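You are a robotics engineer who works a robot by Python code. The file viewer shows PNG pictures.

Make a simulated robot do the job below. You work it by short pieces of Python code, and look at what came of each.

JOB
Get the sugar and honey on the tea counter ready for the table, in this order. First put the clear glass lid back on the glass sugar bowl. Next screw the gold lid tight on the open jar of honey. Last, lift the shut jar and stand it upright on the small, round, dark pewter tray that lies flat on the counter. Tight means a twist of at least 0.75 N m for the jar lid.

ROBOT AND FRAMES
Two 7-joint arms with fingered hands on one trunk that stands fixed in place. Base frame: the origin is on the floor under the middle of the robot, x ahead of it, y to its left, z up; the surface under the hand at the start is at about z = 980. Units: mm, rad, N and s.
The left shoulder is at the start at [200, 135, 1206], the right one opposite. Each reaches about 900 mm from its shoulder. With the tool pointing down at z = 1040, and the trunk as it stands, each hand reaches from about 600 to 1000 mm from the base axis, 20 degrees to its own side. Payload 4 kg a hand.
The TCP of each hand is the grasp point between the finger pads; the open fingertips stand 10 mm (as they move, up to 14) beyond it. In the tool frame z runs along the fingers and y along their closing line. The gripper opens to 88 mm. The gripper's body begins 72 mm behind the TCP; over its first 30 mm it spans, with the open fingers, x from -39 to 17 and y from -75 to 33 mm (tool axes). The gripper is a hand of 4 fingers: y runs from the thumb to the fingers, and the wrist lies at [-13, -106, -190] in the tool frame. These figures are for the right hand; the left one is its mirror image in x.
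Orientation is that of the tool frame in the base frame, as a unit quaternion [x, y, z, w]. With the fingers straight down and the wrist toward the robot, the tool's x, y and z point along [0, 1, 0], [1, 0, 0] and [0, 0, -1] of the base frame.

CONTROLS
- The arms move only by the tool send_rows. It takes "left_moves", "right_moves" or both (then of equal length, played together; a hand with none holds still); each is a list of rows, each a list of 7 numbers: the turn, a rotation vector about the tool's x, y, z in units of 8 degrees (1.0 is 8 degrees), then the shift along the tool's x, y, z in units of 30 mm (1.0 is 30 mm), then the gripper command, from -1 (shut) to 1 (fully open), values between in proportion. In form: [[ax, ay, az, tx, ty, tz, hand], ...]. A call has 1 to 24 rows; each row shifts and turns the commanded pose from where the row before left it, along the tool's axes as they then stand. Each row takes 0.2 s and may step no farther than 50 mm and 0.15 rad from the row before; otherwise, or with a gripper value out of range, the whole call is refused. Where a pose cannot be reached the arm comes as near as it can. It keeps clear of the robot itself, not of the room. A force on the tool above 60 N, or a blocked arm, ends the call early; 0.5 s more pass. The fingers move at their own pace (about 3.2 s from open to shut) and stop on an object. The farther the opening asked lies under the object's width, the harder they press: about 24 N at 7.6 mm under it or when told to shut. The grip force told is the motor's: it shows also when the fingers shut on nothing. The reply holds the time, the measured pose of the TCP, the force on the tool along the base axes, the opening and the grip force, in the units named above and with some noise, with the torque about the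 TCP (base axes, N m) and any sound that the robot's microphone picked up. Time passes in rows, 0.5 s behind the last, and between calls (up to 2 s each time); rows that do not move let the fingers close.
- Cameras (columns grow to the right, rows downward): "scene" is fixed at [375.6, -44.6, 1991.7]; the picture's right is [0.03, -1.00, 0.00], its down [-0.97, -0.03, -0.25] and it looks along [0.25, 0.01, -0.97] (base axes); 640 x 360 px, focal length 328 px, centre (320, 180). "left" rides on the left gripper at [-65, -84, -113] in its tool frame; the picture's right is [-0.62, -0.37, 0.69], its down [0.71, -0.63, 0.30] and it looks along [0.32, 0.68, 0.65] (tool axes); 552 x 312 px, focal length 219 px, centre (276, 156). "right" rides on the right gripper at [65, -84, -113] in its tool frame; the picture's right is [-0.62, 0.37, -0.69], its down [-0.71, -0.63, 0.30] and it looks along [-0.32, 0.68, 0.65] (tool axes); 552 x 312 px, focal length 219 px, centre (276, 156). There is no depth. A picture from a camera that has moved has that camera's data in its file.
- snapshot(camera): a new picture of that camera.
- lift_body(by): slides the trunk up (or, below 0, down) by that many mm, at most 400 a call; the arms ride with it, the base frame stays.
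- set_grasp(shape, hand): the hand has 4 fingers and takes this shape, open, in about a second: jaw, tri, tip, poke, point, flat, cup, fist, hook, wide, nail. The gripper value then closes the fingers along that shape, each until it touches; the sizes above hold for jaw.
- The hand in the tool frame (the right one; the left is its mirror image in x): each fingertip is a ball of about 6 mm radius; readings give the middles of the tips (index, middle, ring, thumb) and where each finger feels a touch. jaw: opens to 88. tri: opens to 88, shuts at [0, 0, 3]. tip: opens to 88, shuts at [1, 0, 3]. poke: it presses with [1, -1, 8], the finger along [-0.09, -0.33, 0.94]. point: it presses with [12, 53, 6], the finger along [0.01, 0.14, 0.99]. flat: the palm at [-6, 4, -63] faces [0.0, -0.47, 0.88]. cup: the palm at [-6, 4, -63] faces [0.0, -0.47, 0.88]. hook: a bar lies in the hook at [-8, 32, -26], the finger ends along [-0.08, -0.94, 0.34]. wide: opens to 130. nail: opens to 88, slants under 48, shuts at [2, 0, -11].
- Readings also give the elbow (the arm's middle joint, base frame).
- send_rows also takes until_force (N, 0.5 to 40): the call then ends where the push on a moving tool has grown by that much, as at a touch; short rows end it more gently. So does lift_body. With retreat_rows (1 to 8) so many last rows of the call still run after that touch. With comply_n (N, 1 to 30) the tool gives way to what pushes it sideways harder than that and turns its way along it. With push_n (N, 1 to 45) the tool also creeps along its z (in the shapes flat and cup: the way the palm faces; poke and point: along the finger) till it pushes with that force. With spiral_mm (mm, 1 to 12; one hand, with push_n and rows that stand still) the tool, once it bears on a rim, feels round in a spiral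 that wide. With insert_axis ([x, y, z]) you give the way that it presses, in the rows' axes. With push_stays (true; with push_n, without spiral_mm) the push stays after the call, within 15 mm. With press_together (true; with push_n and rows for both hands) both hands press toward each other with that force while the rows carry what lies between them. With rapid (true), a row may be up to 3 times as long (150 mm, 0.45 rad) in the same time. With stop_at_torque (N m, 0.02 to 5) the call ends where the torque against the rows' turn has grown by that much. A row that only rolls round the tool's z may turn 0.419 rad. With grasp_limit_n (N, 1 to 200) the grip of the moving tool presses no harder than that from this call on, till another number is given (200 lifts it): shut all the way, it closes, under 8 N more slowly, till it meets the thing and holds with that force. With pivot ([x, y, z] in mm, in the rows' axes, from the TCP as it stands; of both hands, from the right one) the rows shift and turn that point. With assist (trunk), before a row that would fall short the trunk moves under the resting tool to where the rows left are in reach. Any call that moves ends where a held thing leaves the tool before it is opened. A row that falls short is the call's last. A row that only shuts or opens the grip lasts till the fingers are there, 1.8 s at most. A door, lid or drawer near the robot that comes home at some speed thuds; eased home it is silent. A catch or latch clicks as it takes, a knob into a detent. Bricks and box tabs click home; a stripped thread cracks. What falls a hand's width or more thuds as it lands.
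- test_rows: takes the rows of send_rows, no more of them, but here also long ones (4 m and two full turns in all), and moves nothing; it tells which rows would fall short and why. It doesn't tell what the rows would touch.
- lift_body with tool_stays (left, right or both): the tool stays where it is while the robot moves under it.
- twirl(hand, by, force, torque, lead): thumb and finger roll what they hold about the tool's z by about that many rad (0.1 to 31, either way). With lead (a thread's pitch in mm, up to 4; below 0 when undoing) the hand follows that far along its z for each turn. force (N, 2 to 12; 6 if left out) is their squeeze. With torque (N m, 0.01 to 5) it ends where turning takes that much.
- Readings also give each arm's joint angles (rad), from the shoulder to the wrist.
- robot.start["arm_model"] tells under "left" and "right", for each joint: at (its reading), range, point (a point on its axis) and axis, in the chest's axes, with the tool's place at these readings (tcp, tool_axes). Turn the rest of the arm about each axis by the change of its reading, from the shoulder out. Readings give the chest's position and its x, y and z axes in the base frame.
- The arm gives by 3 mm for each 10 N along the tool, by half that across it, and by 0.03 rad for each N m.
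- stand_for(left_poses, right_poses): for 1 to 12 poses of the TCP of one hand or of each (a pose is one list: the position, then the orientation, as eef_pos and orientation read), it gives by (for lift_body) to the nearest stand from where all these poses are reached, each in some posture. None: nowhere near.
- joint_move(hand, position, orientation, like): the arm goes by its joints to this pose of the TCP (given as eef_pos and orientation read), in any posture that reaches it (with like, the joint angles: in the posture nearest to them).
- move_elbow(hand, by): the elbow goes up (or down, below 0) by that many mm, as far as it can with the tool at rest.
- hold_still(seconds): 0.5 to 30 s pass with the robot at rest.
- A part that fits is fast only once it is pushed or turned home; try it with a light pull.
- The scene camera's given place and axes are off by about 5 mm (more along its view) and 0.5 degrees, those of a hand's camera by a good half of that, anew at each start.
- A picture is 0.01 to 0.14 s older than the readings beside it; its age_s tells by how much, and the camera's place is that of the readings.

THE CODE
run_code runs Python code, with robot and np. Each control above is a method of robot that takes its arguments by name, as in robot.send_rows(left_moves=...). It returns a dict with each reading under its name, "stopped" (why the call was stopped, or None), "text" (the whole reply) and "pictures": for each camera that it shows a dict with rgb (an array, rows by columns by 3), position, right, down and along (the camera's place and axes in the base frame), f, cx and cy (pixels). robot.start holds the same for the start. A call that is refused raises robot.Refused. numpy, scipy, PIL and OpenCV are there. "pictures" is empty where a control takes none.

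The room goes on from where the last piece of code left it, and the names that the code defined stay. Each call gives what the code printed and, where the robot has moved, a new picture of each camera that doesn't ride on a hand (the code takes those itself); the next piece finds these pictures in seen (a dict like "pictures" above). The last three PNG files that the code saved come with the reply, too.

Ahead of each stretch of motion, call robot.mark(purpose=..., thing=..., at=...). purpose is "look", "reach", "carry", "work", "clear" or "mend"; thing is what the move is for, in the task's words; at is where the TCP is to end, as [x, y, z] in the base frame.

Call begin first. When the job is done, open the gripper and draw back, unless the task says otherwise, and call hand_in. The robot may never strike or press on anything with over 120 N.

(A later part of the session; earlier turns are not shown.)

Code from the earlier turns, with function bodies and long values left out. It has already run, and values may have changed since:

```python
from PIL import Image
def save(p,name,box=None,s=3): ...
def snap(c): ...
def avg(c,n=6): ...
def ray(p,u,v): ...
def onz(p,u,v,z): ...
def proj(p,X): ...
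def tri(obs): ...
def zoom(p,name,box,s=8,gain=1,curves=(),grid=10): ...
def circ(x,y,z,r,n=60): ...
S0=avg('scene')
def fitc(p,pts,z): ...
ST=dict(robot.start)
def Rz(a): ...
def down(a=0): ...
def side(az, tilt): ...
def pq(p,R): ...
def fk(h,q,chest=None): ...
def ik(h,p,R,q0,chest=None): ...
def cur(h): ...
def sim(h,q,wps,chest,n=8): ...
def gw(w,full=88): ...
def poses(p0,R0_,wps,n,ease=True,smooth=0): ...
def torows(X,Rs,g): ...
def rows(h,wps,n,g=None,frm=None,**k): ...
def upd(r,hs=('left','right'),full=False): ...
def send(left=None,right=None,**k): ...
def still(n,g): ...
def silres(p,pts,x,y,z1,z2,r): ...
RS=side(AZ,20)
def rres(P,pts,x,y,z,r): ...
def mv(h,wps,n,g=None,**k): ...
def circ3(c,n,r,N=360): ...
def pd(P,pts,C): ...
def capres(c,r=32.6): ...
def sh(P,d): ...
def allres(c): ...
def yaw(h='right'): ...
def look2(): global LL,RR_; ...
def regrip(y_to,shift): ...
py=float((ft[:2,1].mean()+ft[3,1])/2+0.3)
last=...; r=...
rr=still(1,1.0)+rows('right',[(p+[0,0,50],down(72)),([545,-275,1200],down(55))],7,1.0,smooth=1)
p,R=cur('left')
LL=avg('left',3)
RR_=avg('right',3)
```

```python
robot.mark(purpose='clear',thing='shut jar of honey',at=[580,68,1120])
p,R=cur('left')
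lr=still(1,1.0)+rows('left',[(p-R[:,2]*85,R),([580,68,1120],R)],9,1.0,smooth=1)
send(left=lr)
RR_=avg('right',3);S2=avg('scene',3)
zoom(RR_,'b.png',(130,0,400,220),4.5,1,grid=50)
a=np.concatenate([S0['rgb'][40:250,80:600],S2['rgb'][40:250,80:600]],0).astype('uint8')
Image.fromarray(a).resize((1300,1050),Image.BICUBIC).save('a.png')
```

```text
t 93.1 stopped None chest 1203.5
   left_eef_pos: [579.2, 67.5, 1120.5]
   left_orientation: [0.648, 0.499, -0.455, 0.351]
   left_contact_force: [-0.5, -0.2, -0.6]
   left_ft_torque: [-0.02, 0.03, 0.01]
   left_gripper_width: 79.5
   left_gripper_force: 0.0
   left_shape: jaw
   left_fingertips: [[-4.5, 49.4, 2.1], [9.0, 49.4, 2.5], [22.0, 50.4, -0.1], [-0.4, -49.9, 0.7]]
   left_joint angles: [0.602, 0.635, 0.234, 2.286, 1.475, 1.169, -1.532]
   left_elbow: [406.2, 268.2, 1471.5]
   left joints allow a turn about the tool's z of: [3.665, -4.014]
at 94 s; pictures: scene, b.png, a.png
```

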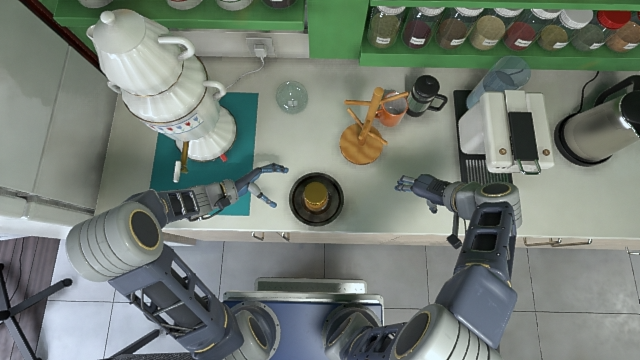

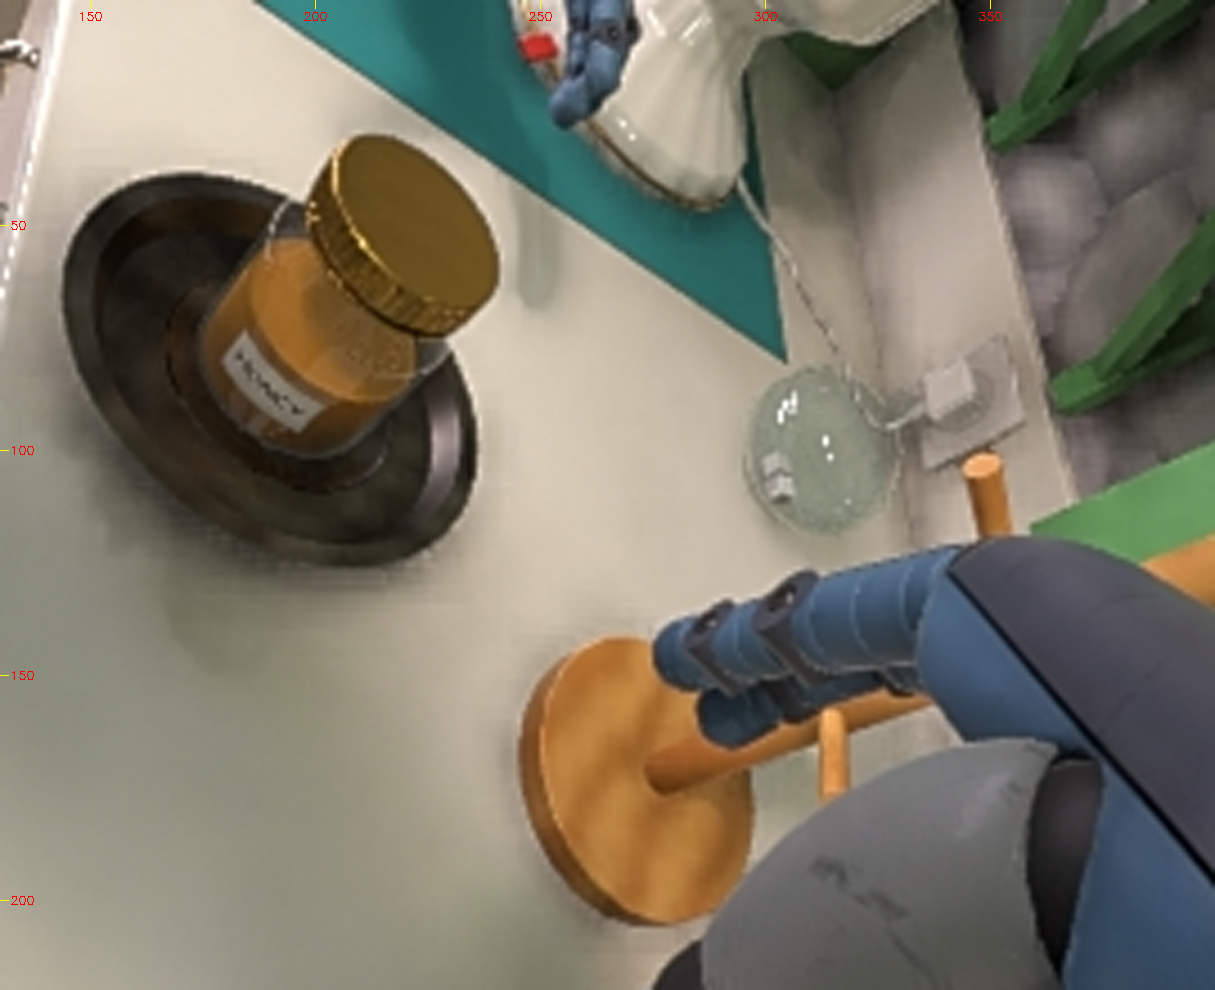

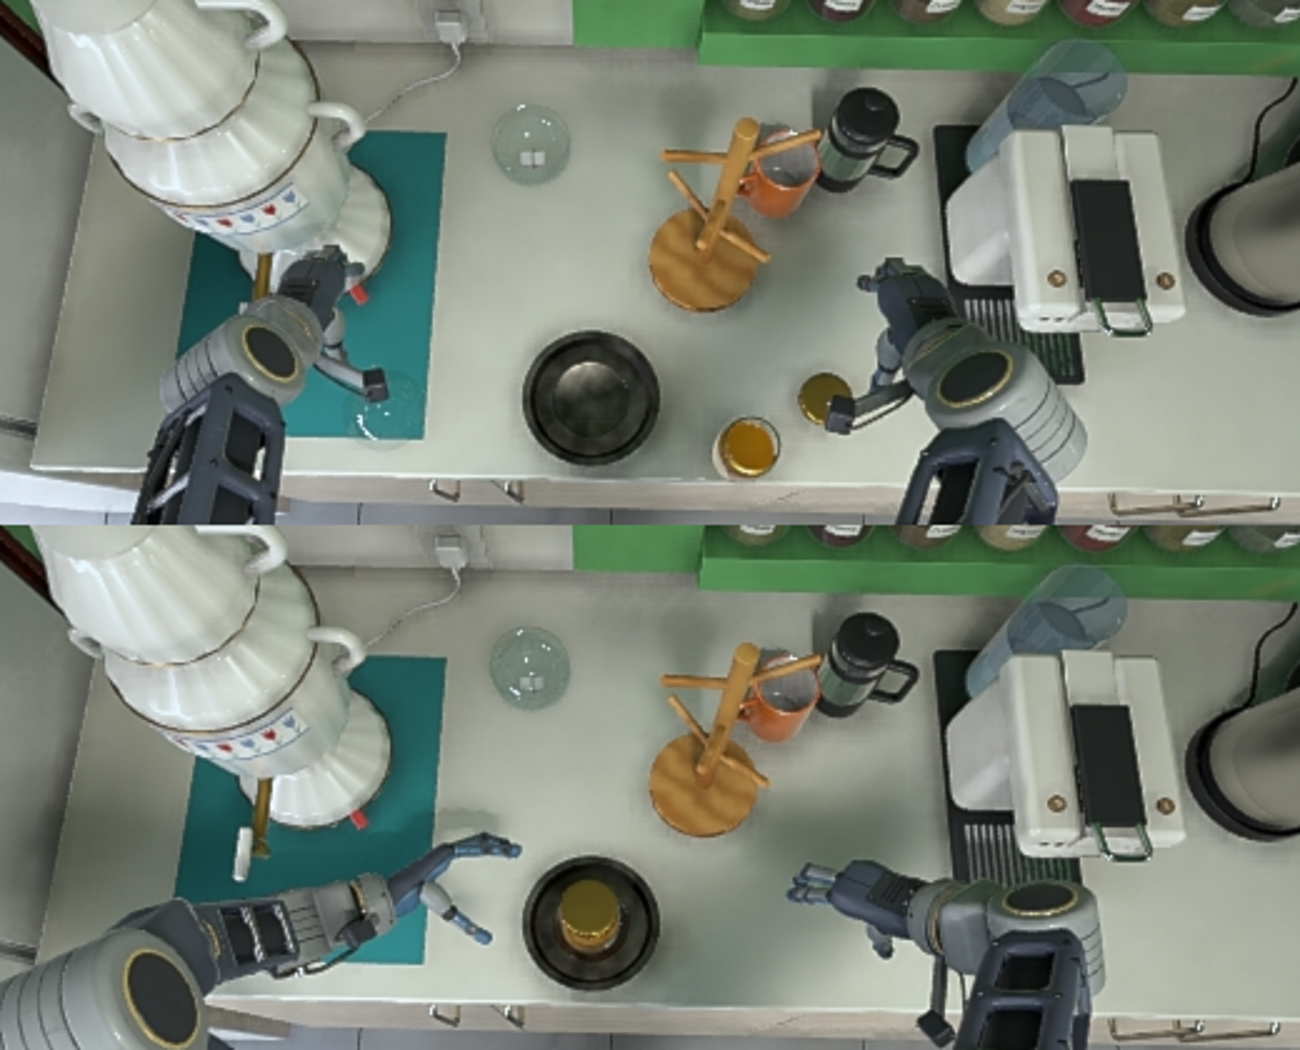

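Request:
hand_in()

```text
Handed in.
```

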